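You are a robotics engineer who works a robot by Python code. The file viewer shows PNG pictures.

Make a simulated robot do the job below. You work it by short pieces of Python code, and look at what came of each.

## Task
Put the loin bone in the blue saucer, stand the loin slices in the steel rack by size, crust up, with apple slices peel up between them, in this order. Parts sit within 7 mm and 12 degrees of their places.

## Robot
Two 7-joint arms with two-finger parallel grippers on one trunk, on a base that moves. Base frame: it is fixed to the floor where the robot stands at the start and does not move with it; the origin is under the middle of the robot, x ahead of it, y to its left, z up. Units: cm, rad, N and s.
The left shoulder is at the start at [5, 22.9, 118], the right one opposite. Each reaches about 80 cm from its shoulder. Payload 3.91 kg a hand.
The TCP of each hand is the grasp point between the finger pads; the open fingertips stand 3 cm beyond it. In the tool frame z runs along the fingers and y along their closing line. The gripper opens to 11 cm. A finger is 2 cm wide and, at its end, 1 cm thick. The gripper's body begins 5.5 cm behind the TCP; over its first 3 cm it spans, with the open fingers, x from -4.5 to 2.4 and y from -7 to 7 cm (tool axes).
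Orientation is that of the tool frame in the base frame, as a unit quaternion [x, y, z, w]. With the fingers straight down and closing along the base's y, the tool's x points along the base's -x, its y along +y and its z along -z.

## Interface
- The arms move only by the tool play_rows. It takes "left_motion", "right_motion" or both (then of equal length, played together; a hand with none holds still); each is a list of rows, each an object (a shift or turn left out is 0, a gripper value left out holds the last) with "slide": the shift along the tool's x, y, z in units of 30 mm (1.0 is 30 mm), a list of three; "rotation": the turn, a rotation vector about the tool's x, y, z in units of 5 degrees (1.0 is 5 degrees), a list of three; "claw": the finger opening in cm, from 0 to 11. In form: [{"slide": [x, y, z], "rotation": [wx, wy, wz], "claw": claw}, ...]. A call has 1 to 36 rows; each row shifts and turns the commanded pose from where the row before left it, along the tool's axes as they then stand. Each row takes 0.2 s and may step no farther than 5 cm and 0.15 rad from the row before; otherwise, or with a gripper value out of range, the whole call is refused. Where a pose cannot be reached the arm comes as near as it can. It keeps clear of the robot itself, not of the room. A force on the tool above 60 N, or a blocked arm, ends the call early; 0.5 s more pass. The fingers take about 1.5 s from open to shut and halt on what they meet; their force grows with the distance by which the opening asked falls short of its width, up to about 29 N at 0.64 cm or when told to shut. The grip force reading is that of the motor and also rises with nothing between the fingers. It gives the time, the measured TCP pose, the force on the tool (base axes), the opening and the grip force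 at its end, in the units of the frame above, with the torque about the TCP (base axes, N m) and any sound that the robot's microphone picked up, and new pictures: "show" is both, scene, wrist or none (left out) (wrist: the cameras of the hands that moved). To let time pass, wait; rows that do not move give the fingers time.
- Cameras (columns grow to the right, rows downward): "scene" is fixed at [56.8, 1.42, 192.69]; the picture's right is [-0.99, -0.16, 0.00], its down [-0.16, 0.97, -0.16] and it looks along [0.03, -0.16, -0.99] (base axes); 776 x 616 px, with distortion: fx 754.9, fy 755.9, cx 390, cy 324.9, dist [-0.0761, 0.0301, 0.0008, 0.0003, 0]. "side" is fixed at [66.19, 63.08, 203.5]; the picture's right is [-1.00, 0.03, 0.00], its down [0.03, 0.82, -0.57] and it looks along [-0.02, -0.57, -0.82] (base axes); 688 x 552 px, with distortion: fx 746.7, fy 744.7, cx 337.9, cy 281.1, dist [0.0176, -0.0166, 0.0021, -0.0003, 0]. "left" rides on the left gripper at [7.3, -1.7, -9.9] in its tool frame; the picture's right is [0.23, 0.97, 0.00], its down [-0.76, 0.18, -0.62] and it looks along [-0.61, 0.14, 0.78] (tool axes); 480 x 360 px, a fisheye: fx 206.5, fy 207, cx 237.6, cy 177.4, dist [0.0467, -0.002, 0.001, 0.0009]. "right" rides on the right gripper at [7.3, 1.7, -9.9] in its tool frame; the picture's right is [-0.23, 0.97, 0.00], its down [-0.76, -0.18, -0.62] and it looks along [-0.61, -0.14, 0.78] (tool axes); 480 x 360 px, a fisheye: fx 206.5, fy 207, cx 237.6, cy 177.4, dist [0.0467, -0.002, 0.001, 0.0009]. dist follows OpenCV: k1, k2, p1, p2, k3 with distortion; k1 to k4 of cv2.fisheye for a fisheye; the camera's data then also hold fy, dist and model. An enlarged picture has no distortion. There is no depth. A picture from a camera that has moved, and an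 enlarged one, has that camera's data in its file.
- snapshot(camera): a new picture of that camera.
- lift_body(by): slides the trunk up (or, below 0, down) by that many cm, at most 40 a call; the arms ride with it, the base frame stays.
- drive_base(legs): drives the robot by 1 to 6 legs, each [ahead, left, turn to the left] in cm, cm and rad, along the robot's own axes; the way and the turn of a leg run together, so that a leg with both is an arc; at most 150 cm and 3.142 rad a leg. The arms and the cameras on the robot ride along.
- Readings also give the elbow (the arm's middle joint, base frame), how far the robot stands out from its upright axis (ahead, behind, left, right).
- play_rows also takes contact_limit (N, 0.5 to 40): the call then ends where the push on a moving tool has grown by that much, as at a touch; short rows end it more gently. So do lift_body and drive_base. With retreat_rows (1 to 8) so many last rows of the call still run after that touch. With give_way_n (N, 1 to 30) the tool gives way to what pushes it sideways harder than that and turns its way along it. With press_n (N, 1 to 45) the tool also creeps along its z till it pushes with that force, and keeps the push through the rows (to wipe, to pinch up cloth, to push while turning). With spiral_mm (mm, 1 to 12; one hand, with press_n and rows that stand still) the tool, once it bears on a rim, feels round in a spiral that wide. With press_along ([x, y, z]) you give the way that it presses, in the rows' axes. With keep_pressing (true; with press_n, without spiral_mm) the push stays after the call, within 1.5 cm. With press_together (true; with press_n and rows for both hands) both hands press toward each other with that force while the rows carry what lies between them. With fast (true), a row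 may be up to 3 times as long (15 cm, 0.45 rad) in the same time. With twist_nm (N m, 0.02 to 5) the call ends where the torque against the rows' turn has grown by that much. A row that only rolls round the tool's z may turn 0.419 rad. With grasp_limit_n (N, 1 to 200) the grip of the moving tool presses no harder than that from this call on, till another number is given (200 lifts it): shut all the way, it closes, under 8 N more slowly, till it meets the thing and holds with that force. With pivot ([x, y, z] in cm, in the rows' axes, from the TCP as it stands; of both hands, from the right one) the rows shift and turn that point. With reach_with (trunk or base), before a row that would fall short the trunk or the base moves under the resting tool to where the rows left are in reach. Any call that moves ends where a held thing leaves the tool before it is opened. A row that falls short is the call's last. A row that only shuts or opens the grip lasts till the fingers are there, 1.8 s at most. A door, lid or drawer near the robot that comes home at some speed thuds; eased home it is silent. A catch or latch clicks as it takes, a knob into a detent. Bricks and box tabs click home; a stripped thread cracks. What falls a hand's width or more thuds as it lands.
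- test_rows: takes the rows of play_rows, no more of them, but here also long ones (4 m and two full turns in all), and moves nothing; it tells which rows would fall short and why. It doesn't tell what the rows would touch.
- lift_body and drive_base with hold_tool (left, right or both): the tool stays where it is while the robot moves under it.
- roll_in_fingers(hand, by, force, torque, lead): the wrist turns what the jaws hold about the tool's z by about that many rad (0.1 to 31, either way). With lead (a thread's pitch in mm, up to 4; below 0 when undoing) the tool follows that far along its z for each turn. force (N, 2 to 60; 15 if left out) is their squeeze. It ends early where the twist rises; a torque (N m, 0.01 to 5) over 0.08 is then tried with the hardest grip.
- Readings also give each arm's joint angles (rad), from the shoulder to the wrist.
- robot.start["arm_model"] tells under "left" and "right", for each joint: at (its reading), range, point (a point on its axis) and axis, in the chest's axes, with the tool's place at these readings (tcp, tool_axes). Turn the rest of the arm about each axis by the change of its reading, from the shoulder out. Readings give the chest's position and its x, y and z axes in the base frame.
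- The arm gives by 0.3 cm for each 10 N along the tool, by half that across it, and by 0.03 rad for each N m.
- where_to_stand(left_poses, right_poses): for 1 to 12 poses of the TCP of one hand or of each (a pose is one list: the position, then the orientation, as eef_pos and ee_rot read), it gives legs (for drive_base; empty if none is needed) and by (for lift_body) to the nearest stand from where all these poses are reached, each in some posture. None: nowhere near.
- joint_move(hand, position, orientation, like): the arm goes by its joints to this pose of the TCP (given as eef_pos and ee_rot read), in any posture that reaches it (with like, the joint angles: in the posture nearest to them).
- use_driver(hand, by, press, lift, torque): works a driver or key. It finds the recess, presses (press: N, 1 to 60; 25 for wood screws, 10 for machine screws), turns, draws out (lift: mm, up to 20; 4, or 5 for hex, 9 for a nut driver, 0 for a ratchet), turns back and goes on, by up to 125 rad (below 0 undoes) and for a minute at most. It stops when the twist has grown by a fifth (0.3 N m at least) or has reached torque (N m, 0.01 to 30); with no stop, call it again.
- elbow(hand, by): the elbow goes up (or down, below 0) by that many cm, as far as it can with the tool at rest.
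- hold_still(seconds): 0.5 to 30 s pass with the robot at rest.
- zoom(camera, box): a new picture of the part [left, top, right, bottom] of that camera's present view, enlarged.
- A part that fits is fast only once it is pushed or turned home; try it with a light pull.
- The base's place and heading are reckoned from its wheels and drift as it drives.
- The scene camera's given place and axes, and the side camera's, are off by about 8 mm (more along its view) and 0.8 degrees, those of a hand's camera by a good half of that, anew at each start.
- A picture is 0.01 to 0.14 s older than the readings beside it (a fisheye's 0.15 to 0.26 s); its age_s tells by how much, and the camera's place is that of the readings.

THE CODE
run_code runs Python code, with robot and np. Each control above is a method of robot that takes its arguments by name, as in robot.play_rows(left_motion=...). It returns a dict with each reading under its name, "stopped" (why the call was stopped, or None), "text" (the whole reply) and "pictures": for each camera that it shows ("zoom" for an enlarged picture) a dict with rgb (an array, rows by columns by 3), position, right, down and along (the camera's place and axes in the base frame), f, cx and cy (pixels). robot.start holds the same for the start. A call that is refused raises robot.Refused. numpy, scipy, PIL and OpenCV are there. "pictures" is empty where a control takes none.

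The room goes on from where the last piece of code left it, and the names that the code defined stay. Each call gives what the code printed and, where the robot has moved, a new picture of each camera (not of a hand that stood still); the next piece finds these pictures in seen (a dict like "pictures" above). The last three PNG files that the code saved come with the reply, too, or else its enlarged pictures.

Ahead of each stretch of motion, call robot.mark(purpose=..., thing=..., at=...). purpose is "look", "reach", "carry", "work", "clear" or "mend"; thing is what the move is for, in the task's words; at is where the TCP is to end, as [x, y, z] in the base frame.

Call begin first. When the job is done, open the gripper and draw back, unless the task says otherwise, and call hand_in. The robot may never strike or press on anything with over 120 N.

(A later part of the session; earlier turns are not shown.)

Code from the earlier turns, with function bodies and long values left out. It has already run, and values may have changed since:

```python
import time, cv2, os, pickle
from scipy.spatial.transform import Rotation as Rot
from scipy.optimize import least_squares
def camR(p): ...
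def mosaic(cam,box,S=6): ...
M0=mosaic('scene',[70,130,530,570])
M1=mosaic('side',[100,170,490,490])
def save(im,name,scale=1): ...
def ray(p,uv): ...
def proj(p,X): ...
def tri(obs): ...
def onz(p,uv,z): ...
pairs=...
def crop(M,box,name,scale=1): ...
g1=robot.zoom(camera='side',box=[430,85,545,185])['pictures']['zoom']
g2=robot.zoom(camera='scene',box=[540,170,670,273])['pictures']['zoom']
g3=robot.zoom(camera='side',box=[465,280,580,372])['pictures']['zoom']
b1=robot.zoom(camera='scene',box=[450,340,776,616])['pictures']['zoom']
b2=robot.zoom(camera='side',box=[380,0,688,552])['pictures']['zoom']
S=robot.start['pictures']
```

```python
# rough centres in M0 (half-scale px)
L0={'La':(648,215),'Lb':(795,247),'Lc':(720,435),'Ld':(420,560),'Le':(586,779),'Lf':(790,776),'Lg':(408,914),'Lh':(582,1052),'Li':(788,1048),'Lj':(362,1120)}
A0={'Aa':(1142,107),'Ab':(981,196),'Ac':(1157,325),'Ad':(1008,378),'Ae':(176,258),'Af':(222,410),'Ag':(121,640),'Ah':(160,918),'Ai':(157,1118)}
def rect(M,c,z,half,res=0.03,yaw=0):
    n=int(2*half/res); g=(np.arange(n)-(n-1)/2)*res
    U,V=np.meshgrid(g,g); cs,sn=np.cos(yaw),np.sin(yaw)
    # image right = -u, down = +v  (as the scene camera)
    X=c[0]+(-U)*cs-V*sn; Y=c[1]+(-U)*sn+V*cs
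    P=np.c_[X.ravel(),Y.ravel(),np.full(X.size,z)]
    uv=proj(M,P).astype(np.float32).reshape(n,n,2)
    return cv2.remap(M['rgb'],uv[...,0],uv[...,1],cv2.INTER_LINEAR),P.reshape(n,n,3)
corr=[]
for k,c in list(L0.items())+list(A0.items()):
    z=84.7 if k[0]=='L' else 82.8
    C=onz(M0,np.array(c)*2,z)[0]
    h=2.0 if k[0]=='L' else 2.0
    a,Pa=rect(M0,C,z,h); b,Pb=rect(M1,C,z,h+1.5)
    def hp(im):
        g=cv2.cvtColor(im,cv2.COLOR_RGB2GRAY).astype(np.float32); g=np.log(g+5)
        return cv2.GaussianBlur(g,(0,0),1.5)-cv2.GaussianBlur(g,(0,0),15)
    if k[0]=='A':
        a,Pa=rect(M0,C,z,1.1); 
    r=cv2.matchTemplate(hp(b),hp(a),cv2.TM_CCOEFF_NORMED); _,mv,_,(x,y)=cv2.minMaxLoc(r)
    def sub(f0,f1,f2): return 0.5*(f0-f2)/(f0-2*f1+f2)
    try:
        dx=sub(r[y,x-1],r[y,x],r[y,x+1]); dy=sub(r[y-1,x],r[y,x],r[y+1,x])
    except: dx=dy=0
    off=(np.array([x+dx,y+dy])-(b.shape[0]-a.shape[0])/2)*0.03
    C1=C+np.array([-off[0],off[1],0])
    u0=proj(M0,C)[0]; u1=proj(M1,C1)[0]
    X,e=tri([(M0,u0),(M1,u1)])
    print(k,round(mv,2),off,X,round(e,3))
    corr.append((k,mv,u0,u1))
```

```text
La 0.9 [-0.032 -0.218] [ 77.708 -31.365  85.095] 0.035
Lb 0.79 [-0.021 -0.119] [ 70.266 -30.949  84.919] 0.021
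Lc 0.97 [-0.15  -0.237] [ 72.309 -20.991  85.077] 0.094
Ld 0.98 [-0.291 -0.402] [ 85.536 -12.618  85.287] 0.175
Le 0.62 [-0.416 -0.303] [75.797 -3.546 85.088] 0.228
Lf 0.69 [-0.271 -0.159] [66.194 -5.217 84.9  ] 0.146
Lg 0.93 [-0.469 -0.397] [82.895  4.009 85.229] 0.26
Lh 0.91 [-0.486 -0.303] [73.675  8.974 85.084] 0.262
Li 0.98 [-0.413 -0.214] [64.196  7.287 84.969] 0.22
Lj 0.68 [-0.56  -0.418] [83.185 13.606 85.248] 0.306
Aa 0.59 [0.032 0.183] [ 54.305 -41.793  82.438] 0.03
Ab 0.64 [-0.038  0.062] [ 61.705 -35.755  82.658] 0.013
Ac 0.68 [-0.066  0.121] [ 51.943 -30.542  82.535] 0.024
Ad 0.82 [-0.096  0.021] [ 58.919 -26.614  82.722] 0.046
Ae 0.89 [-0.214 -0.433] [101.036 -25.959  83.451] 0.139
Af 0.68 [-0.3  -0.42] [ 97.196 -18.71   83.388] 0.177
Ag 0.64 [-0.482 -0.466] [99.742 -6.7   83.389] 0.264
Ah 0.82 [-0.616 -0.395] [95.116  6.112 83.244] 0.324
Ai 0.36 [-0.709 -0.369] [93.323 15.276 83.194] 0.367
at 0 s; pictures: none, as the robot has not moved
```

```python
def Tof(pos,q):
    T=np.eye(4); T[:3,:3]=Rot.from_quat(q).as_matrix(); T[:3,3]=pos; return T
st=robot.start
TL0=Tof(st['left_eef_pos'],st['left_ee_rot']); TR0=Tof(st['right_eef_pos'],st['right_ee_rot'])
def adj(p,d):
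    q=dict(p); q['R']=camR(p)@Rot.from_rotvec(d[3:6]).as_matrix().T; q['position']=np.array(p['position'])+d[:3]; return q
def tp(T,p): return (T[:3,:3]@np.atleast_2d(p).T).T+T[:3,3]
# gripper observations: (picture, cam index, tool pose, feature, uv)
gobs=[(g1,1,TR0,'s1',(357,346)),(g1,1,TR0,'s2',(394,345)),(g2,0,TR0,'s1',(328,439)),(g2,0,TR0,'s2',(390,448)),(g3,1,TL0,'s1',(345,338)),(g3,1,TL0,'s2',(396,335)),
(g1,1,TR0,'tip',(329,515)),(g3,1,TL0,'tip',(294,492)),(g2,0,TR0,'tip',(259,522))]
names=[c[0] for c in corr]
def res(x):
    d=[x[0:6],x[6:12]]; zl,za=x[12:14]; s=x[14:17]; XY=x[17:].reshape(-1,2)
    r=[]
    for i in (0,1): r+=list(d[i][:3]/0.6)+list(d[i][3:]/np.radians(0.5))
    c0,c1=adj(M0,d[0]),adj(M1,d[1])
    for (k,mv,u0,u1),xy in zip(corr,XY):
        X=[*xy,zl if k[0]=='L' else za]; w=1/0.6 if mv>0.5 else 0.2
        r+=list((proj(c0,X)[0]-u0)*w)+list((proj(c1,X)[0]-u1)*w)
    F={'s1':[-s[0],s[1],s[2]],'s2':[s[0],s[1],s[2]],'tip':[0,6.45,2.95]}
    for p,ci,T,f,uv in gobs:
        r+=list((proj(adj(p,d[ci]),tp(T,F[f]))[0]-uv)/(4 if f!='tip' else 6))
    return np.array(r)
x0=np.r_[np.zeros(12),85,82.9,0.5,7.5,-4,np.array([tri([(M0,c[2]),(M1,c[3])])[0][:2] for c in corr]).ravel()]
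so=least_squares(res,x0,loss='soft_l1'); x=so.x
print(x[:3],np.degrees(x[3:6]),x[6:9],np.degrees(x[9:12]),x[12:17]); print(res(x)[12:].round(1))
cov=np.linalg.inv(so.jac.T@so.jac); print(np.sqrt(np.diag(cov))[:21])
D0,D1=x[:6].copy(),x[6:12].copy(); ZL,ZA=x[12:14]
C0,C1=adj(M0,D0),adj(M1,D1)
for k,(a,b) in pairs.items():
    print(k,*tri([(C0,np.array(a)*2),(C1,np.array(b)*2)]))
```

```text
[-0.589 -0.078  0.987] [ 0.092 -0.362 -0.584] [-0.445  0.047  0.003] [-0.474 -0.025 -0.021] [87.399 85.404  0.542  6.96  -4.622]
[ 0.4  0.3 -0.7 -0.3  0.4  0.5 -0.8 -0.8  0.1 -0.2 -0.1  0.3  0.1 -0.1 -0.   0.2 -1.3  0.2  2.7 -0.4  0.5  1.  -1.  -2.1  0.1 -0.2 -0.1  0.3 -0.3 -0.1  0.4
  0.   0.   0.  -0.   0.   0.9 -0.6 -0.8  1.4 -0.1 -0.3  0.2  0.4 -0.5 -0.1  0.8  0.  -0.  -0.3  0.1  0.4  0.1 -0.2 -0.1  0.4  0.3  0.1 -0.4 -0.1  0.  -0.
 -0.   0.1 -0.3 -0.1  0.4  0.1 -0.6  0.4  0.7 -0.7 -0.   0.   0.  -0.  -0.1 -0.1 -0.1 -0.   0.3  0.   0.2 -0.  -0.2 -0.1 -0.1  0.3  0.3 -0.5  0.5 -0.  -0.5
  0.1]
[0.274 0.252 0.325 0.003 0.003 0.002 0.208 0.211 0.382 0.001 0.002 0.002 0.34  0.353 0.035 0.15  0.276 0.137 0.224 0.119 0.216]
tab_fr [ 50.505 -45.381  84.295] 0.02327883297655083
tab_br [108.005 -35.313  84.63 ] 0.08157172831302631
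board_fr [ 66.674 -37.834  85.547] 0.019142274613163392
board_br [ 95.001 -32.895  85.848] 0.03547469895542623
board_fl [58.107 13.123 85.785] 0.05771098883959245
board_bl [86.467 17.962 85.637] 0.05906440790789775
div0a [ 57.891 -18.371  87.348] 0.001018523176579013
div0b [ 51.092 -19.514  87.396] 0.024963039428585476
div19a [55.053 12.229 87.471] 0.009851671765418731
div19b [43.625 10.263 87.201] 0.01278752530925814
spot [ 99.103 -14.608  84.603] 0.03144401949889005
at 0 s; pictures: none, as the robot has not moved
```

```python
YAW=np.radians(9.7)
eu=np.array([np.cos(YAW),np.sin(YAW),0]); ev=np.array([-np.sin(YAW),np.cos(YAW),0]); ez=np.array([0,0,1.])
def W(u,v,z): return u*eu+v*ev+z*ez
def UV(X): X=np.array(X); return np.stack([X@eu,X@ev,X@ez],-1)
def top(M,z,ub,vb,res=0.03):
    us=np.arange(ub[1],ub[0],-res); vs=np.arange(vb[0],vb[1],res)
    U,V=np.meshgrid(us,vs); P=U.reshape(-1,1)*eu+V.reshape(-1,1)*ev+z*ez
    uv=proj(M,P).astype(np.float32).reshape(*U.shape,2)
    return cv2.remap(M['rgb'],uv[...,0],uv[...,1],cv2.INTER_LINEAR),us,vs
tiles=[]
for k,c in L0.items():
    C=UV(onz(C0,np.array(c)*2,ZL)[0]); 
    im,us,vs=top(C0,ZL-0.1,(C[0]-6,C[0]+6),(C[1]-6,C[1]+6),0.03); im=im[:400,:400].copy()
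    cv2.putText(im,'%s %.2f %.2f'%(k,C[0],C[1]),(5,18),0,0.6,(255,255,255),1); tiles.append(im)
save(np.vstack([np.hstack(tiles[:5]),np.hstack(tiles[5:])]),'a.png')
tiles=[]
for k,c in A0.items():
    C=UV(onz(C0,np.array(c)*2,ZA)[0]); 
    im,us,vs=top(C0,ZA-0.1,(C[0]-4,C[0]+4),(C[1]-4,C[1]+4),0.02); im=im[:400,:400].copy()
    cv2.putText(im,'%s %.2f %.2f'%(k,C[0],C[1]),(5,18),0,0.6,(255,255,255),1); tiles.append(im)
tiles.append(tiles[0]*0)
save(np.vstack([np.hstack(tiles[:5]),np.hstack(tiles[5:])]),'b.png')
```

```text
at 0 s; pictures: a.png, b.png
```

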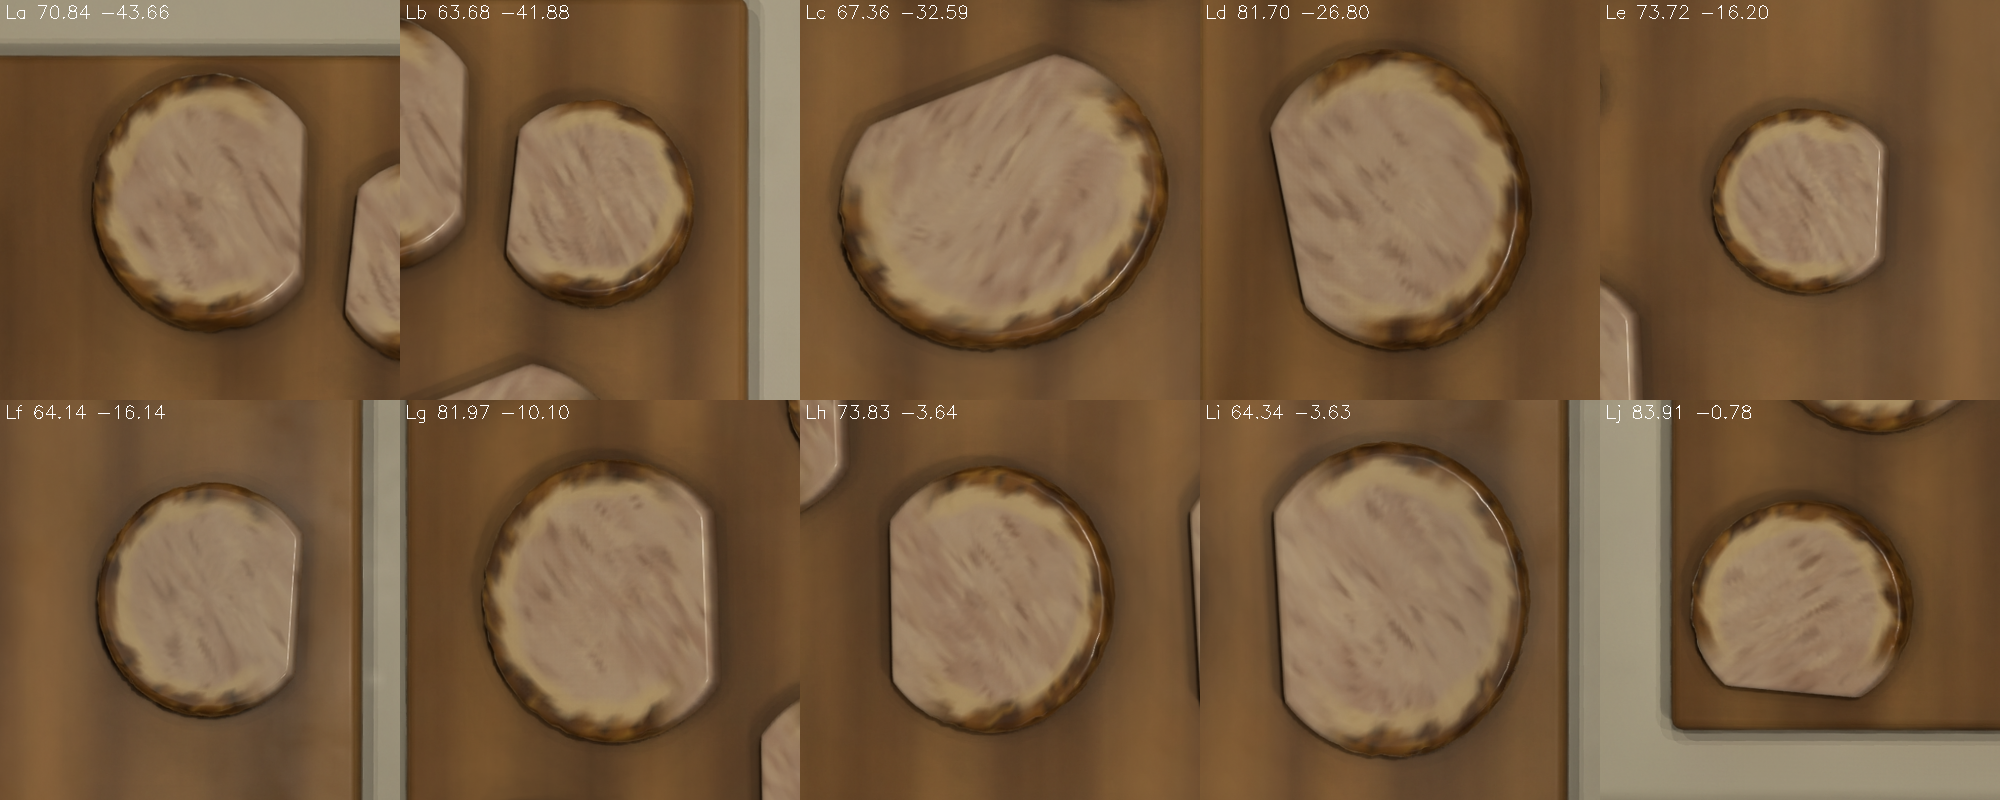

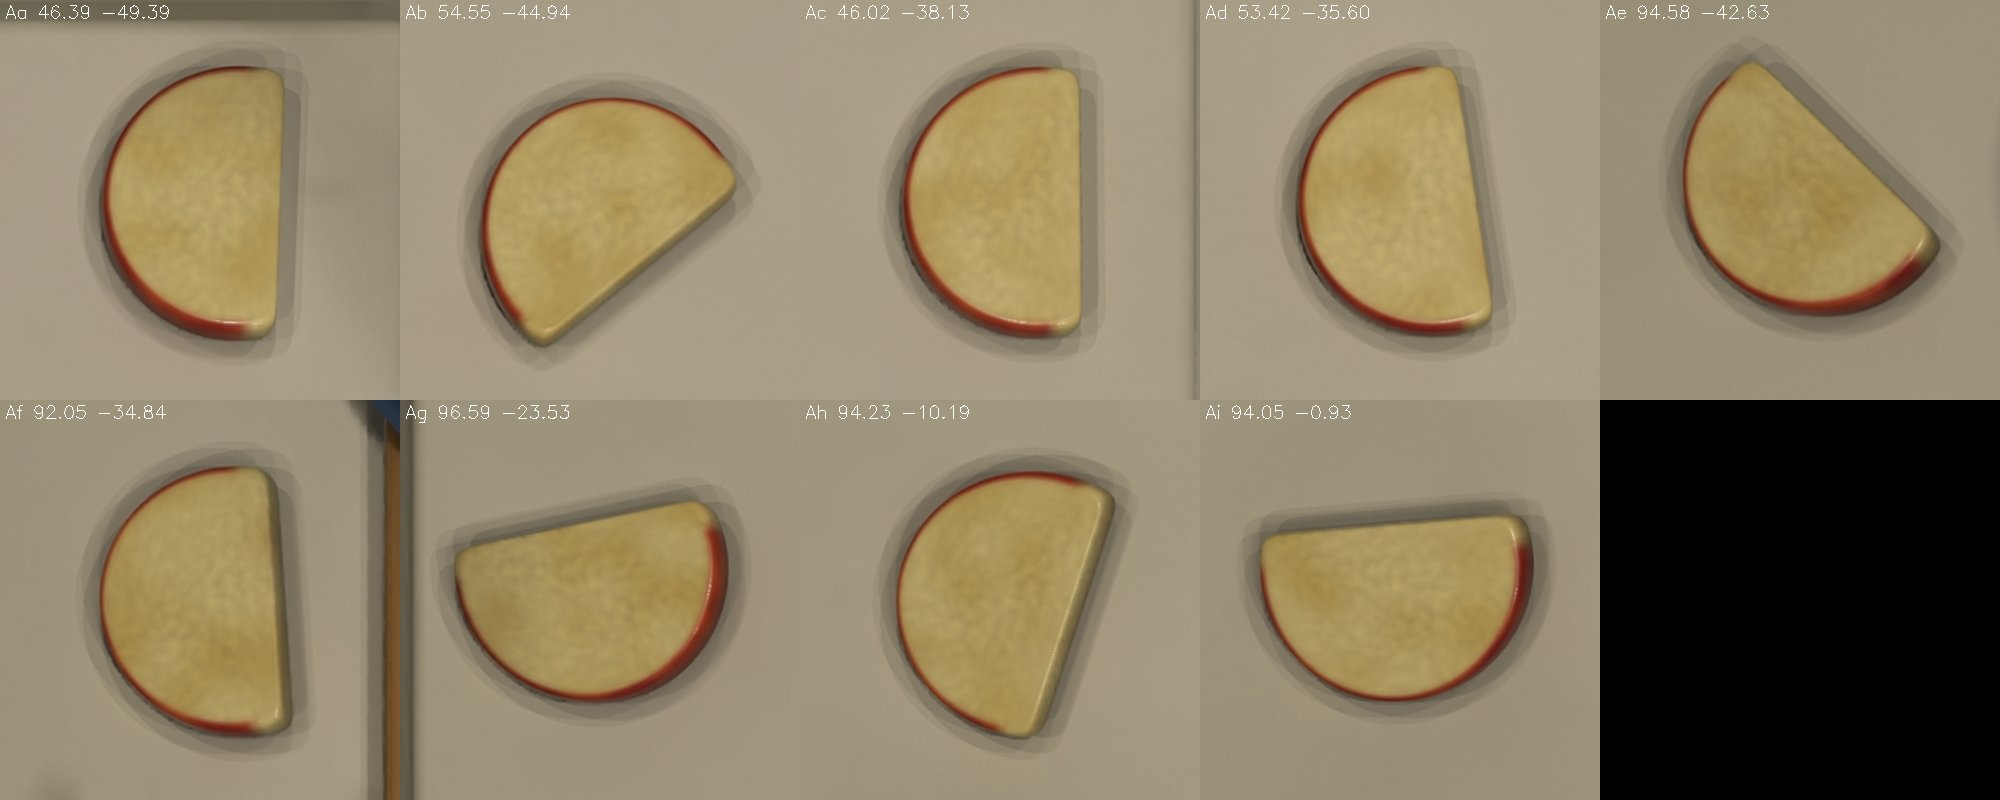

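```python
ZD=87.35
im,us,vs=top(C0,ZD,(43,59),(-31,5),0.02)
im2,_,_=top(C1,ZD,(43,59),(-31,5),0.02)
save(np.hstack([im,im2]),'a.png',0.9)
g=cv2.cvtColor(im,cv2.COLOR_RGB2GRAY).astype(float); g2_=cv2.cvtColor(im2,cv2.COLOR_RGB2GRAY).astype(float)
import matplotlib; matplotlib.use('Agg'); import matplotlib.pyplot as plt
fig,ax=plt.subplots(4,1,figsize=(18,12))
j=np.argmin(abs(us-50.5))
for a,(lo,hi) in zip(ax,[(-29,-20),(-21,-12),(-13,-4),(-5,4)]):
    a.plot(vs,g[:,j-10:j+10].mean(1)); a.plot(vs,g2_[:,j-10:j+10].mean(1)); a.set_xlim(lo,hi); a.set_xticks(np.arange(lo,hi,0.25)); a.grid(); a.tick_params(labelsize=7)
plt.tight_layout(); plt.savefig('b.png',dpi=100); plt.close()
```

```text
Traceback (most recent call last):
  File "code11", line 7, in <module>
    import matplotlib; matplotlib.use('Agg'); import matplotlib.pyplot as plt
    ^^^^^^^^^^^^^^^^^
ModuleNotFoundError: No module named 'matplotlib'
at 0 s; pictures: a.png
```

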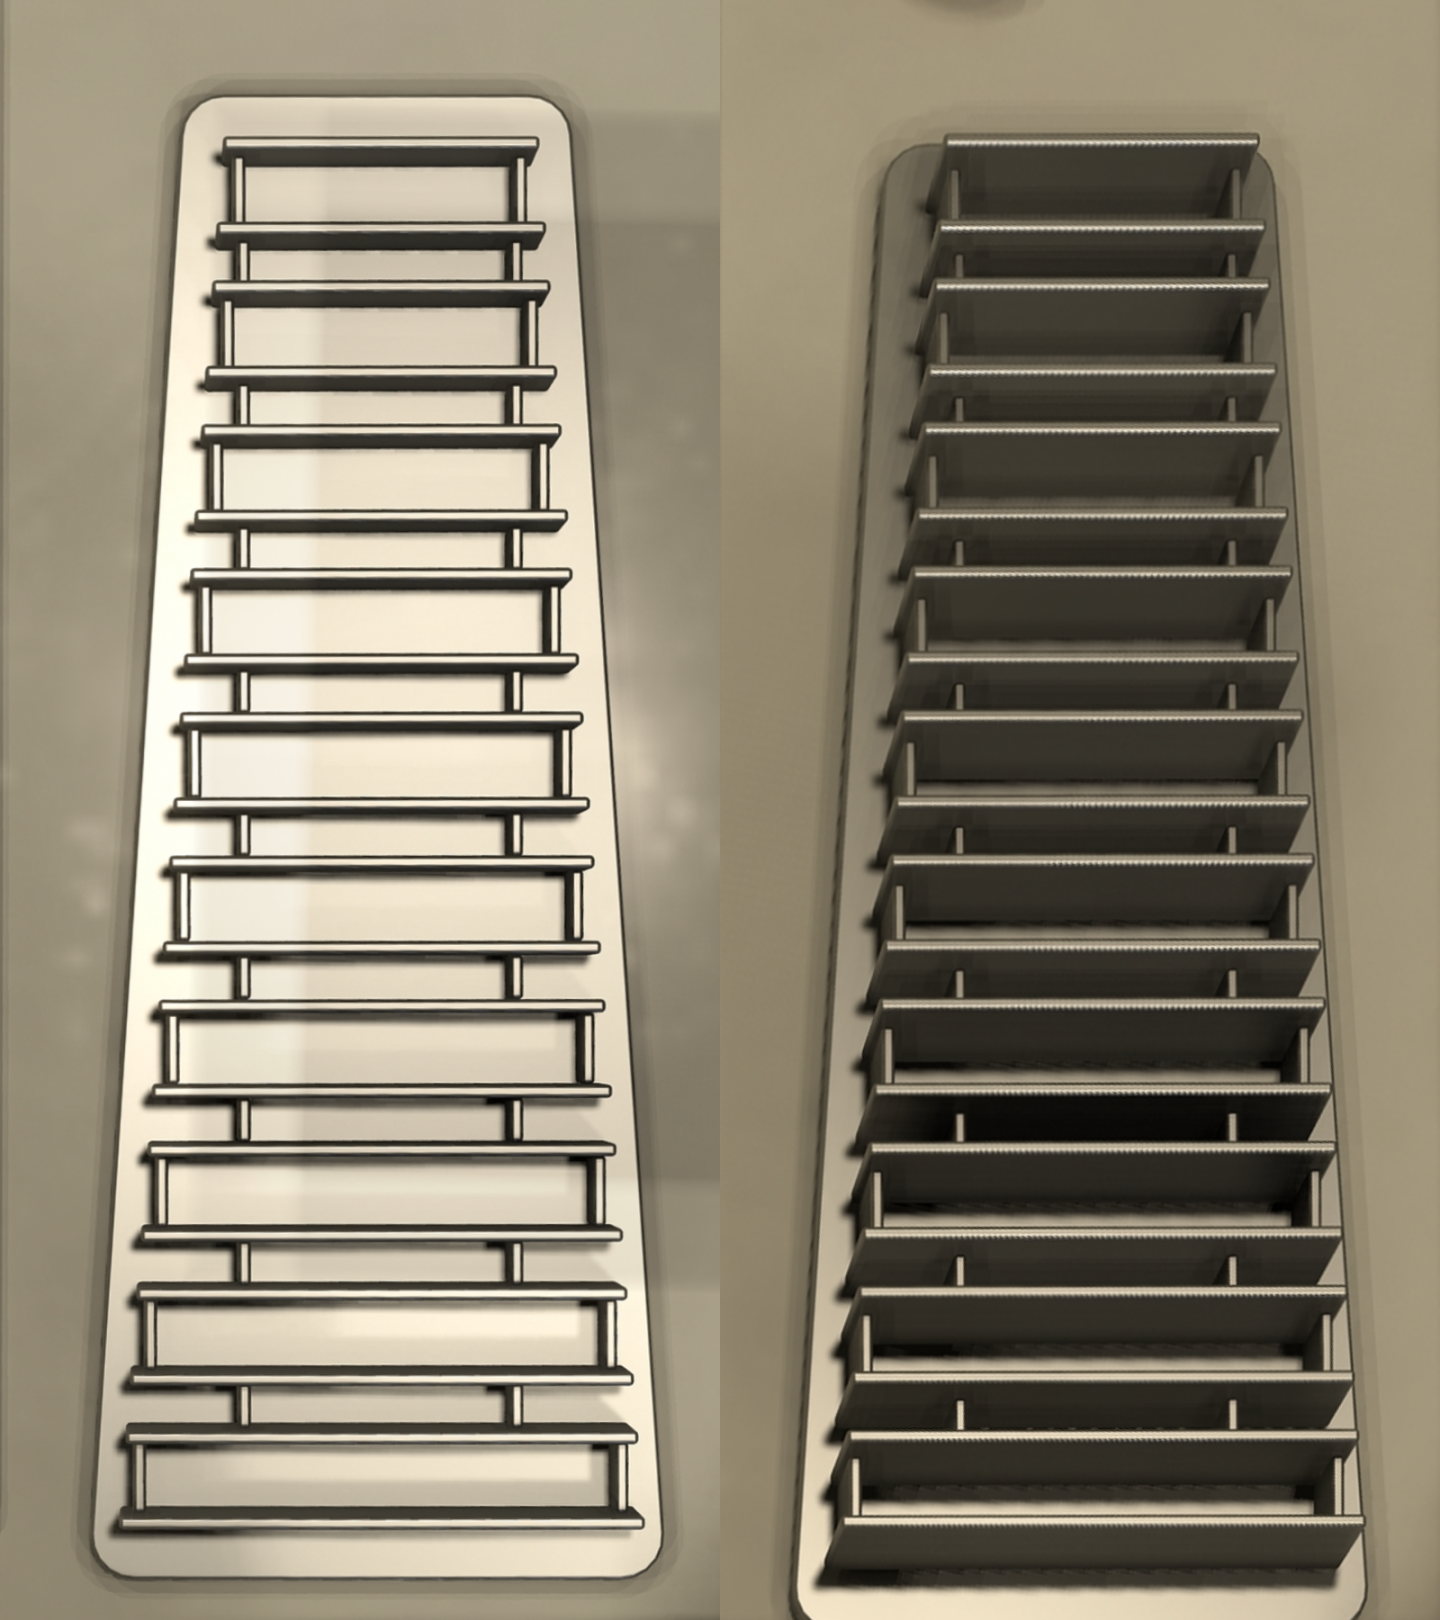

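```python
def frame(zax,yax):
    z=np.array(zax,float); z/=np.linalg.norm(z); y=np.array(yax,float); y-=z*(y@z); y/=np.linalg.norm(y); return np.c_[np.cross(y,z),y,z]
def pose(p,R): T=np.eye(4); T[:3,:3]=R; T[:3,3]=p; return T
def pl(T): return [float(a) for a in np.r_[T[:3,3],Rot.from_matrix(T[:3,:3]).as_quat()]]
for tilt in (0,20,35,50):
    t=np.radians(tilt); z=eu*np.sin(t)-ez*np.cos(t)
    T=pose(W(96.6,-23.5,85.2)-3*z,frame(z,ev))
    try:
        r=robot.where_to_stand(right_poses=[pl(T)]); print(tilt,r['text'])
    except Exception as e: print(tilt,e)
r=robot.test_rows(right_motion=[{'slide':[-5,0,3]},{'slide':[-5,0,3]},{'slide':[-5,0,3]}]); print(r)
```

```text
0 legs: None
by: None
20 legs: None
by: None
35 legs: [[7.5, 0.0, 0.0], [0.0, 0.0, 1.047]]
by: -10.0
50 legs: [[7.5, 0.0, 0.0], [0.0, 0.0, 1.047]]
by: -20.0
{'stopped': None, 'text': 'right hand would fall short: row 2, 3 (row 2: joint 1, 2 at its end (1 is at the shoulder); short by 12.3 cm and 0.0 rad; no clear posture reaches the last pose from here; it does with the base 30.0 cm ahead and 0.0 to the left; with reach_with the robot looks for a place from which the rows are in reach)', 'right hand would fall short': 'row 2, 3 (row 2: joint 1, 2 at its end (1 is at the shoulder); short by 12.3 cm and 0.0 rad; no clear posture reaches the last pose from here; it does with the base 30.0 cm ahead and 0.0 to the left; with reach_with the robot looks for a place from which the rows are in reach)', 'pictures': {}}
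at 0 s; pictures: scene, side
```

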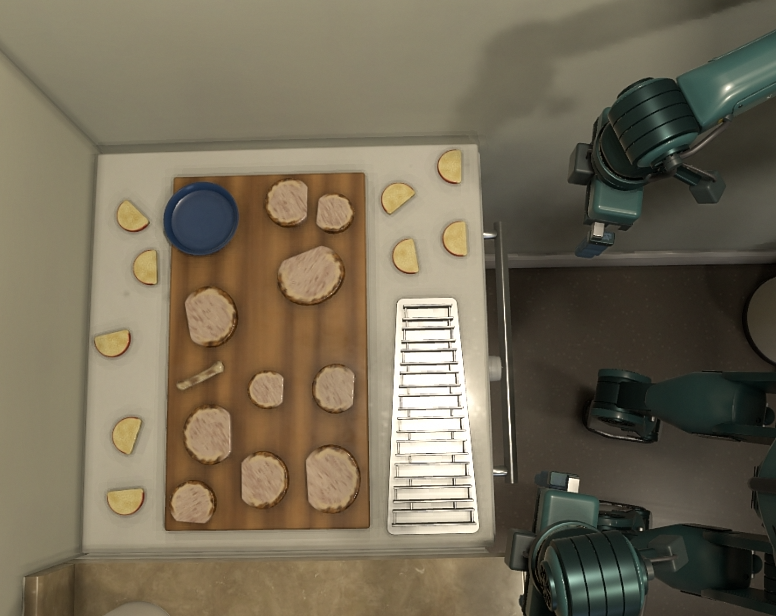

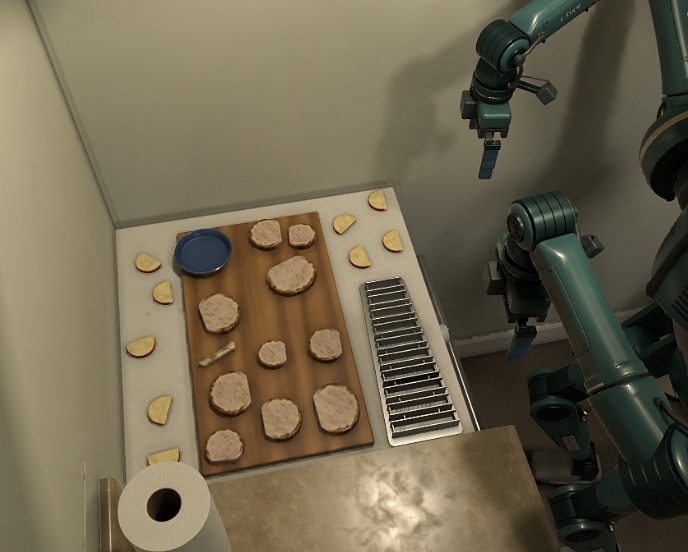

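```python
b1=robot.zoom(camera='scene',box=[560,330,776,616])['pictures']['zoom']
b2=robot.zoom(camera='side',box=[490,200,688,552])['pictures']['zoom']
b3=robot.zoom(camera='side',box=[520,0,688,300])['pictures']['zoom']
def bright(im,g=0.55): return (255*(im/255.)**g).astype(np.uint8)
save(bright(b1['rgb']),'a.png',1.5); save(bright(b2['rgb']),'b.png',1.5); save(bright(b3['rgb']),'c.png',1.5)
```

```text
at 0 s; pictures: a.png, b.png, c.png
```

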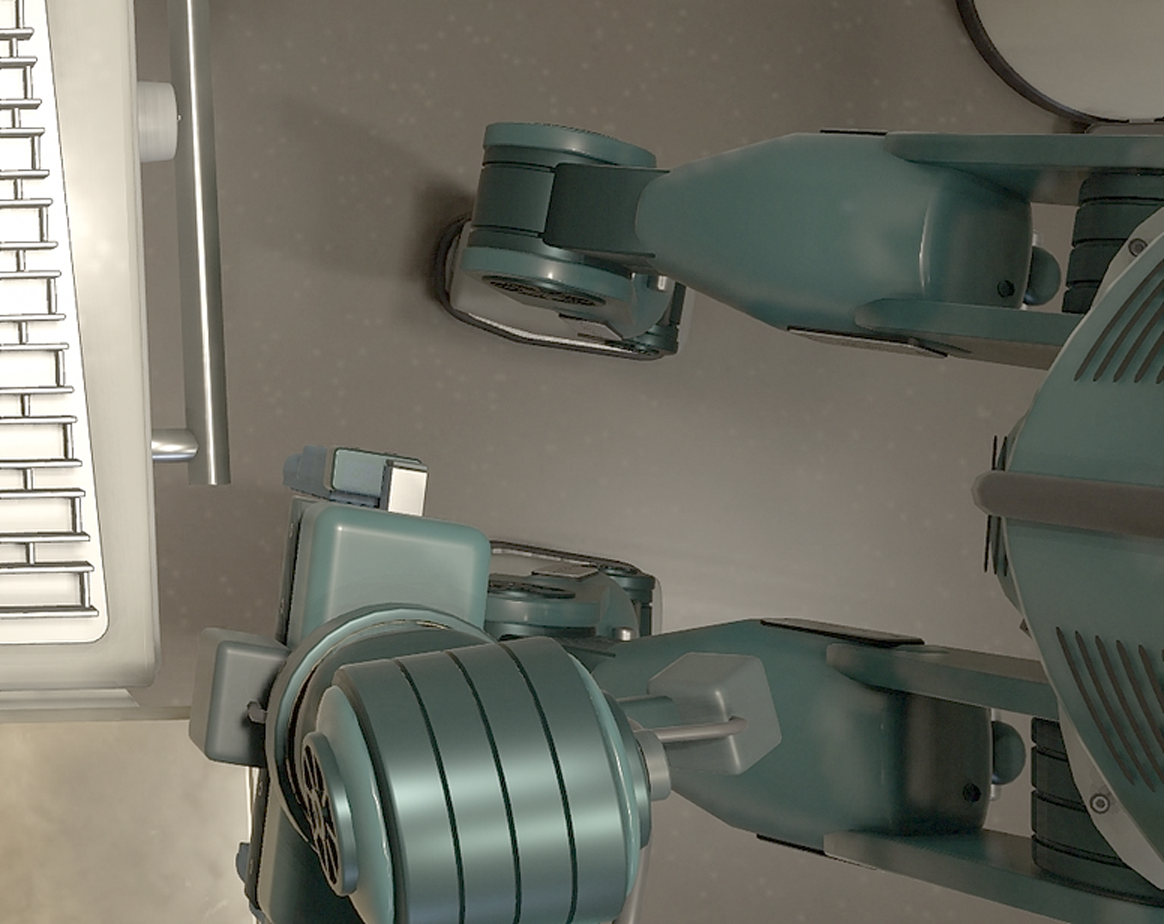

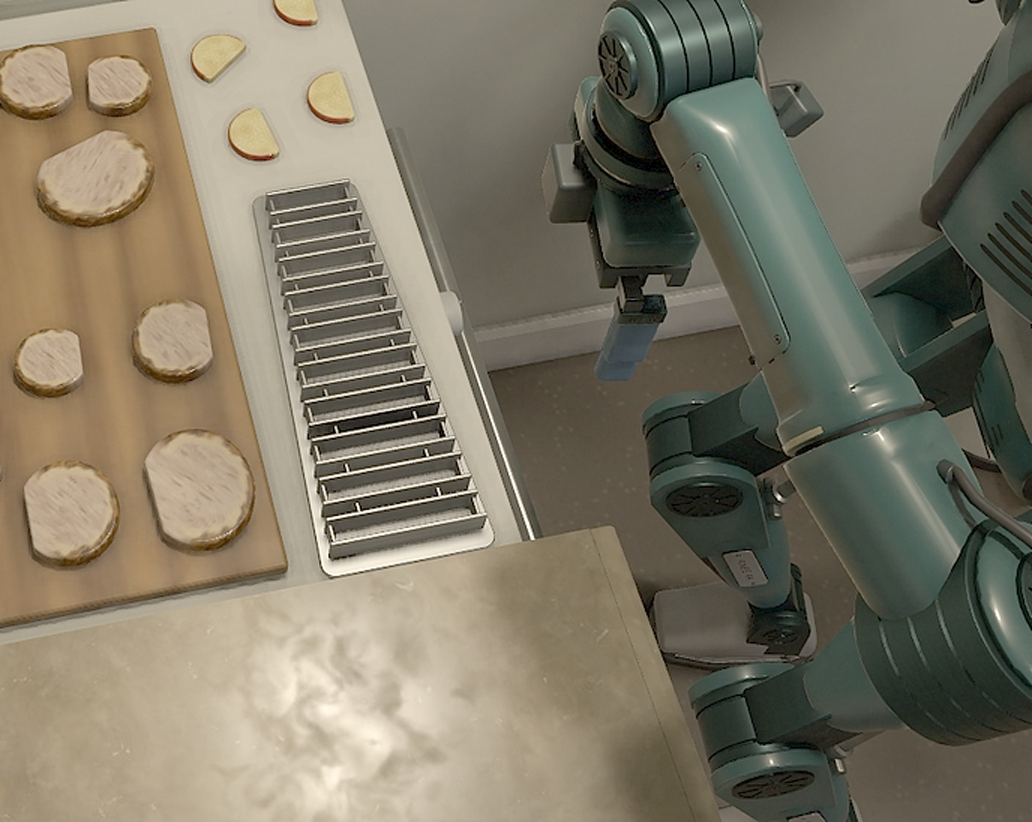

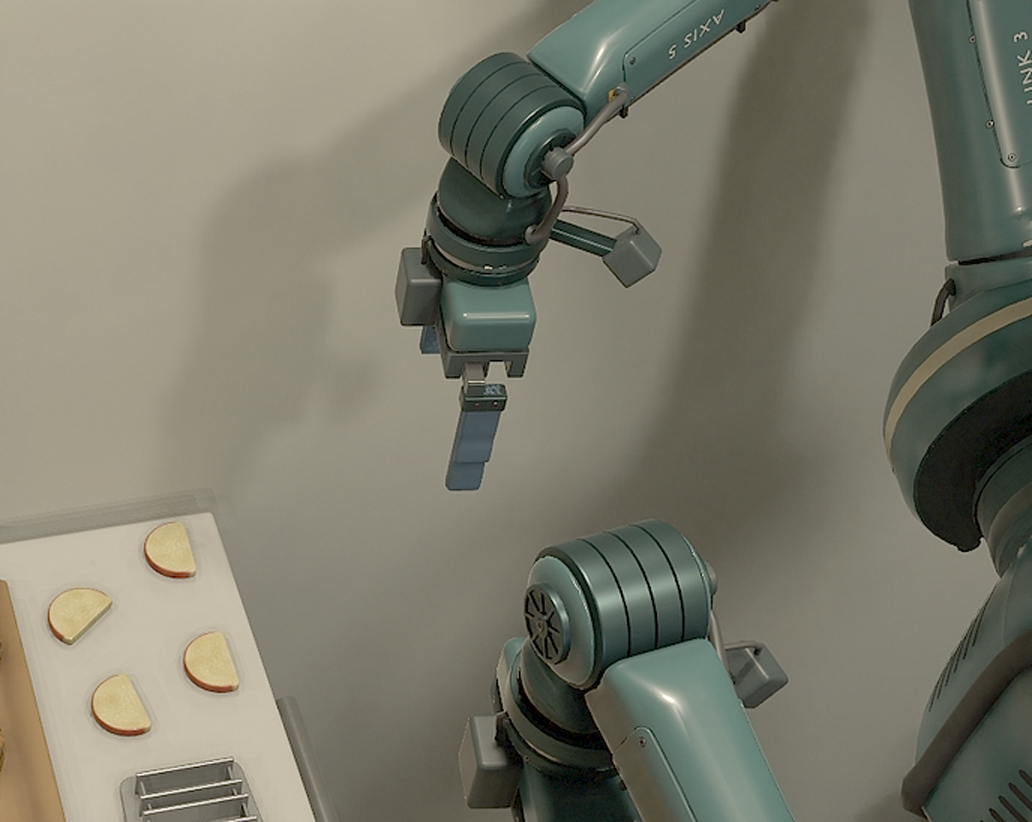

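```python
B1,B2,B3=adj(b1,D0),adj(b2,D1),adj(b3,D1)
for n,a,b in [('keel',(980,490),(927,215)),('knee hub',(545,293),(703,498)),('knee front',(466,262),(650,482)),('ankle',(645,348),(778,635)),('toe',(436,270),(652,620)),('counter corner',(192,720),(610,528)),('knob',(178,120),(462,312)),('handle end',(210,483),(535,545))]:
    X,e=tri([(B1,np.array(a)/1.5),(B2,np.array(b)/1.5)]); print(n,X,UV(X),round(e,2))
print(UV(tri([(C0,(1290*2,276*2)),(C1,(960*2,256*2))])[0]))
for k,(a,b) in pairs.items(): print(k,UV(tri([(C0,np.array(a)*2),(C1,np.array(b)*2)])[0]))
S0,S1=adj(S['scene'],D0),adj(S['side'],D1)
print('back wall corner',UV(onz(S0,[(100,147),(0,52)],85)))
print('counter',UV(onz(S1,[(514,425),(203,477),(118,480),(100,478)],91)))
print('towel',UV(tri([(S0,(137,603)),(S1,(164,462))])[0]), UV(onz(S1,[(164,462),(164,505),(210,510),(118,510)],115)), UV(onz(S0,[(137,603)],115)))
print('wall base',UV(onz(S0,[(520,255),(776,254),(520,268),(776,264)],0)),UV(onz(S0,[(520,255),(776,254)],10)))
```

```text
keel [ 16.117  -0.189 108.711] [ 15.854  -2.902 108.711] 0.12
knee hub [14.276 -9.212 46.481] [ 12.519 -11.485  46.481] 0.12
knee front [ 19.706 -10.231  48.302] [ 17.7   -13.405  48.302] 0.11
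ankle [-3.642 -8.867  9.533] [-5.084 -8.127  9.533] 0.7
toe [ 10.682 -12.587   5.753] [  8.409 -14.207   5.753] 0.44
counter corner [38.096 13.889 92.643] [39.891  7.272 92.643] 1.77
knob [ 41.499 -12.711  77.27 ] [ 38.764 -19.521  77.27 ] 0.09
handle end [36.404  4.622 68.376] [36.663 -1.577 68.376] 0.08
[ 36.787 -45.436  68.725]
tab_fr [ 42.137 -53.242  84.295]
tab_br [100.511 -53.006  84.63 ]
board_fr [ 59.346 -48.527  85.547]
board_br [ 88.1   -48.431  85.848]
board_fl [59.488  3.145 85.785]
board_bl [88.257  3.137 85.637]
div0a [ 53.968 -27.862  87.348]
div0b [ 47.074 -27.843  87.396]
div19a [56.326  2.778 87.471]
div19b [44.731  2.766 87.201]
spot [ 95.225 -31.097  84.603]
back wall corner [[100.168 -54.165  85.   ]
 [117.463 -70.934  85.   ]]
counter [[ 37.328   7.02   91.   ]
 [ 87.537   5.579  91.   ]
 [100.45    3.374  91.   ]
 [103.167   2.48   91.   ]]
towel [ 88.501   8.821 104.466] [[ 89.485  12.403 115.   ]
 [ 89.846  17.803 115.   ]
 [ 84.535  19.522 115.   ]
 [ 95.233  17.289 115.   ]] [[ 82.164   7.324 115.   ]]
wall base [[ 21.557 -56.907   0.   ]
 [-47.511 -56.014   0.   ]
 [ 21.732 -53.391   0.   ]
 [-47.213 -53.271   0.   ]] [[ 23.317 -54.39   10.   ]
 [-42.185 -53.542  10.   ]]
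at 0 s; pictures: none, as the robot has not moved
```

```python
AM=robot.start['arm_model']
def fk(side,q,full=False):
    m=AM[side]; T=np.eye(4); pts=[]; axs=[]
    for i in range(7):
        a=np.array(m['axis'][i]); a=a/np.linalg.norm(a); p=np.array(m['point'][i])
        pts.append(T[:3,:3]@p+T[:3,3]); axs.append(T[:3,:3]@a)
        th=q[i]-m['at'][i]; K=np.array([[0,-a[2],a[1]],[a[2],0,-a[0]],[-a[1],a[0],0]])
        R=np.eye(3)+np.sin(th)*K+(1-np.cos(th))*K@K
        E=np.eye(4); E[:3,:3]=R; E[:3,3]=p-R@p; T=T@E
    T0=np.eye(4); T0[:3,:3]=np.array(m['tool_axes']).T; T0[:3,3]=m['tcp']
    T=T@T0
    return (T,np.array(pts),np.array(axs)) if full else T
for s in ('left','right'):
    for q in ([0,0,0,0.035,0,0,0],[0,0,0,1.57,0,0,0],[1.57,0,0,0.035,0,0,0]):
        T,p,a=fk(s,q,True); print(s,q,'elbow',p[3],'wrist',p[5],np.linalg.norm(p[5]-p[1]).round(2),T[:3,3],T[:3,:3].T.round(2).tolist())
def rows_between(Ta,Tb,n):
    # n equal steps, straight line + shortest turn
    rv=Rot.from_matrix(Ta[:3,:3].T@Tb[:3,:3]).as_rotvec()
    return [pose(Ta[:3,3]+(Tb[:3,3]-Ta[:3,3])*k/n,Ta[:3,:3]@Rot.from_rotvec(rv*k/n).as_matrix()) for k in range(1,n+1)]
def to_rows(T0,Ts,claws=None):
    rows=[]; P=T0
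    for i,T in enumerate(Ts):
        d=P[:3,:3].T@(T[:3,3]-P[:3,3]); rv=Rot.from_matrix(P[:3,:3].T@T[:3,:3]).as_rotvec()
        r={'slide':[float(a) for a in d/3.0],'rotation':[float(a) for a in np.degrees(rv)/5.0]}
        if claws is not None and claws[i] is not None: r['claw']=float(claws[i])
        rows.append(r); P=T
    return rows
def emul(u0,v0,psi,dz):
    # maps world poses to poses as seen from the present stand
    Tb=pose(W(u0,v0,dz),Rot.from_rotvec([0,0,YAW+np.radians(psi)]).as_matrix()); return np.linalg.inv(Tb)
for stand in [(19,0,0,0),(24,0,0,5),(24,-5,0,5),(24,0,-10,5),(28,0,0,10)]:
    E=emul(*stand); out=[]
    for sgn in (1,-1):
        Ts=[E@pose(W(50.5,v,96),frame(-ez,sgn*ev)) for v in (2,-5,-11,-14,-17.3,-20.5,-23.7,-26.9)]
        if sgn==-1: Ts=[E@pose(W(50.5,2,100),frame(-ez,-eu))]+Ts
        r=robot.test_rows(left_motion=to_rows(TL0,Ts)); print(stand,sgn,r['text'][:260])
```

```text
left [0, 0, 0, 0.035, 0, 0, 0] elbow [  6.999  22.897 -30.999] wrist [  6.053  22.894 -61.056] 61.07 [  6.731  22.894 -80.044] [[-1.0, 0.0, -0.04], [0.0, 1.0, -0.0], [0.04, -0.0, -1.0]]
left [0, 0, 0, 1.57, 0, 0, 0] elbow [  6.999  22.897 -30.999] wrist [ 37.004  22.896 -33.02 ] 45.98 [ 56.004  22.897 -33.021] [[-0.0, 0.0, -1.0], [-0.0, 1.0, 0.0], [1.0, 0.0, -0.0]]
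left [1.57, 0, 0, 0.035, 0, 0, 0] elbow [36.    22.897  1.975] wrist [66.057 22.894  1.005] 61.07 [85.045 22.894  1.668] [[0.03, 0.0, -1.0], [0.0, 1.0, 0.0], [1.0, -0.0, 0.03]]
right [0, 0, 0, 0.035, 0, 0, 0] elbow [  7.004 -22.908 -31.   ] wrist [  6.06  -22.906 -61.048] 61.06 [  6.724 -22.906 -80.036] [[-1.0, -0.0, -0.03], [-0.0, 1.0, 0.0], [0.03, 0.0, -1.0]]
right [0, 0, 0, 1.57, 0, 0, 0] elbow [  7.004 -22.908 -31.   ] wrist [ 36.999 -22.904 -33.018] 45.98 [ 55.999 -22.902 -33.034] [[-0.0, -0.0, -1.0], [-0.0, 1.0, -0.0], [1.0, 0.0, -0.0]]
right [1.57, 0, 0, 0.035, 0, 0, 0] elbow [ 36.001 -22.908   1.98 ] wrist [ 66.048 -22.906   1.012] 61.06 [ 85.037 -22.906   1.661] [[0.03, -0.0, -1.0], [-0.0, 1.0, -0.0], [1.0, 0.0, 0.03]]
(19, 0, 0, 0) 1 left hand would fall short: row 7, 8 (row 7: joint 2 at its end (1 is at the shoulder); short by 2.5 cm and 0.0 rad; no clear posture reaches the last pose from here; it does with the base 0.0 cm ahead and -10.0 to the left; it does with the tool turned by [-0
(19, 0, 0, 0) -1 left hand would fall short: row 8, 9 (row 8: joint 2 at its end (1 is at the shoulder); short by 2.4 cm and 0.0 rad; no clear posture reaches the last pose from here; it does with the base 0.0 cm ahead and -10.0 to the left; it does with the tool turned by [-0
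(24, 0, 0, 5) 1 left hand would fall short: row 7, 8 (row 7: joint 2 at its end (1 is at the shoulder); short by 3.0 cm and 0.0 rad; no clear posture reaches the last pose from here; it does with the base -7.1 cm ahead and -7.1 to the left; it does with the tool turned by [-0
(24, 0, 0, 5) -1 left hand would fall short: row 8, 9 (row 8: joint 2 at its end (1 is at the shoulder); short by 2.7 cm and 0.0 rad; no clear posture reaches the last pose from here; it does with the base -7.1 cm ahead and -7.1 to the left; it does with the tool turned by [-0
(24, -5, 0, 5) 1 left hand would fall short: row 8 (row 8: joint 2 at its end (1 is at the shoulder); short by 1.1 cm and 0.0 rad; no clear posture reaches the last pose from here; it does with the base -7.1 cm ahead and -7.1 to the left; it does with the tool turned by [-0.26
(24, -5, 0, 5) -1 left hand would fall short: row 9 (row 9: joint 2 at its end (1 is at the shoulder); short by 0.8 cm and 0.0 rad; no clear posture reaches the last pose from here; it does with the base -7.1 cm ahead and -7.1 to the left; it does with the tool turned by [-0.19
(24, 0, -10, 5) 1 left hand would fall short: row 8 (row 8: joint 2 at its end (1 is at the shoulder); short by 0.7 cm and 0.0 rad; no clear posture reaches the last pose from here; it does with the base -7.1 cm ahead and -7.1 to the left; it does with the tool turned by [-0.26
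(24, 0, -10, 5) -1 left hand would fall short: row 9 (row 9: joint 2 at its end (1 is at the shoulder); short by 0.4 cm and 0.0 rad; no clear posture reaches the last pose from here; it does with the base -7.1 cm ahead and -7.1 to the left; it does with the tool turned by [-0.15
(28, 0, 0, 10) 1 left hand would fall short: row 6, 7, 8 (row 6: the arm would meet the robot's body; short by 0.4 cm and 0.0 rad; no clear posture reaches the last pose from here; it does with the base -7.1 cm ahead and -7.1 to the left; it does with the tool turned by [-0.52
(28, 0, 0, 10) -1 left hand would fall short: row 8, 9 (row 8: joint 2 at its end (1 is at the shoulder); short by 3.3 cm and 0.0 rad; no clear posture reaches the last pose from here; it does with the base -7.1 cm ahead and -7.1 to the left; it does with the tool turned by [-0
at 0 s; pictures: scene, side
```

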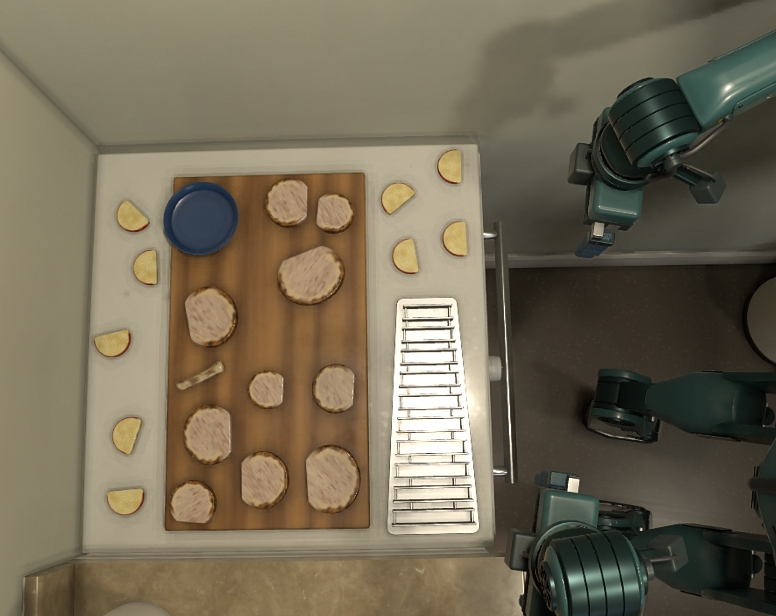

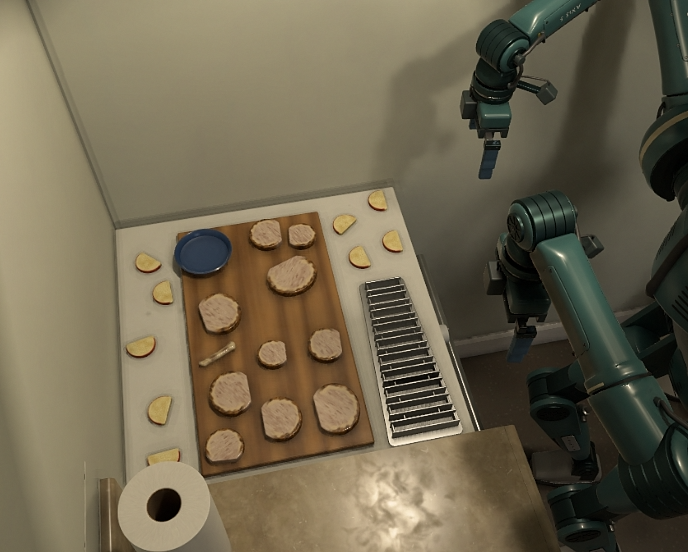

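```python
for s in ('left','right'):
    T,p,a=fk(s,np.zeros(7),True); print(s); print(p.round(2).tolist()); print(a.round(2).tolist()); print(T.round(2).tolist())
G1,G2,G3=adj(g1,D1),adj(g2,D0),adj(g3,D1)
inv=np.linalg.inv
for n,a,b in [('housing corner low',(293,290),(256,326)),('housing corner low2',(450,289),(515,362)),('green corner',(303,225),(287,280)),('green corner2',(465,228),(580,300)),('carrier c1',(325,357),(281,438)),('carrier c2',(412,356),(428,456)),('carrier top',(416,311),(440,418)),('slide top c',(374,295),(372,393)),('box corner',(207,185),(166,84)),('step',(379,458),(345,510))]:
    X,e=tri([(G1,a),(G2,b)]); print(n,tp(inv(TR0),X)[0],round(e,2))
h1=robot.zoom(camera='scene',box=[560,70,740,260])['pictures']['zoom']; h2=robot.zoom(camera='side',box=[440,5,580,185])['pictures']['zoom']
def draw(p,pts,col=(255,0,0),im=None,r=2):
    im=p['rgb'].copy() if im is None else im
    for u,v in proj(p,pts): 
        if abs(u)<1e4 and abs(v)<1e4: cv2.circle(im,(int(round(u*16)),int(round(v*16))),int(r*16),col,-1,cv2.LINE_AA,4)
    return im
def boxpts(lo,hi,n=12):
    P=[]
    for ax in range(3):
        o=[i for i in range(3) if i!=ax]
        for a in (lo[o[0]],hi[o[0]]):
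            for b in (lo[o[1]],hi[o[1]]):
                for t in np.linspace(lo[ax],hi[ax],n):
                    p=[0,0,0]; p[ax]=t; p[o[0]]=a; p[o[1]]=b; P.append(p)
    return np.array(P)
P=np.vstack([boxpts((-1,5.5,-3.5),(1,6.5,3)),boxpts((-1,-6.5,-3.5),(1,-5.5,3)),boxpts((-2.3,-5.5,-10.5),(2.3,5.5,-5.5)),boxpts((-4.5,-2,-11),(-2.3,2,-7)),boxpts((7,0.4,-13),(10,3,-10))])
save(draw(adj(h1,D0),tp(TR0,P),im=bright(h1['rgb']),r=1),'a.png',1.5); save(draw(adj(h2,D1),tp(TR0,P),im=bright(h2['rgb']),r=1),'b.png',1.5)
```

```text
left
[[5.0, 16.46, 0.0], [5.0, 22.9, 0.0], [5.0, 22.9, -9.3], [7.0, 22.9, -31.0], [5.0, 22.89, -40.6], [5.0, 22.89, -61.0], [5.01, 22.89, -66.5]]
[[0.0, -1.0, 0.0], [1.0, 0.0, 0.0], [-0.0, -0.0, 1.0], [0.0, -1.0, 0.0], [-0.0, -0.0, 1.0], [-0.0, -1.0, 0.0], [-0.0, 0.0, 1.0]]
[[-1.0, 0.0, 0.0, 5.02], [0.0, 1.0, -0.0, 22.89], [-0.0, -0.0, -1.0, -80.0], [0.0, 0.0, 0.0, 1.0]]
right
[[5.0, -16.46, 0.0], [5.0, -22.9, 0.0], [5.01, -22.9, -9.3], [7.0, -22.91, -31.0], [5.0, -22.91, -40.6], [5.01, -22.91, -61.0], [5.01, -22.91, -66.5]]
[[0.0, -1.0, 0.0], [-1.0, 0.0, -0.0], [0.0, -0.0, -1.0], [0.0, -1.0, 0.0], [-0.0, 0.0, -1.0], [0.0, -1.0, -0.0], [-0.0, 0.0, -1.0]]
[[-1.0, -0.0, -0.0, 5.01], [-0.0, 1.0, 0.0, -22.91], [0.0, 0.0, -1.0, -80.0], [0.0, 0.0, 0.0, 1.0]]
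housing corner low [-2.229  5.348 -5.345] 0.05
housing corner low2 [ 2.38   5.274 -5.162] 0.01
green corner [-2.327  5.318 -7.855] 0.04
green corner2 [ 2.734  4.625 -6.957] 0.14
carrier c1 [-1.327  6.917 -4.158] 0.05
carrier c2 [ 1.283  6.82  -4.019] 0.07
carrier top [ 1.079  6.617 -5.621] 0.0
slide top c [-0.253  6.54  -6.219] 0.02
box corner [-4.335  1.403 -5.866] 0.02
step [1.02  6.728 0.325] 0.02
at 0 s; pictures: a.png, b.png
```

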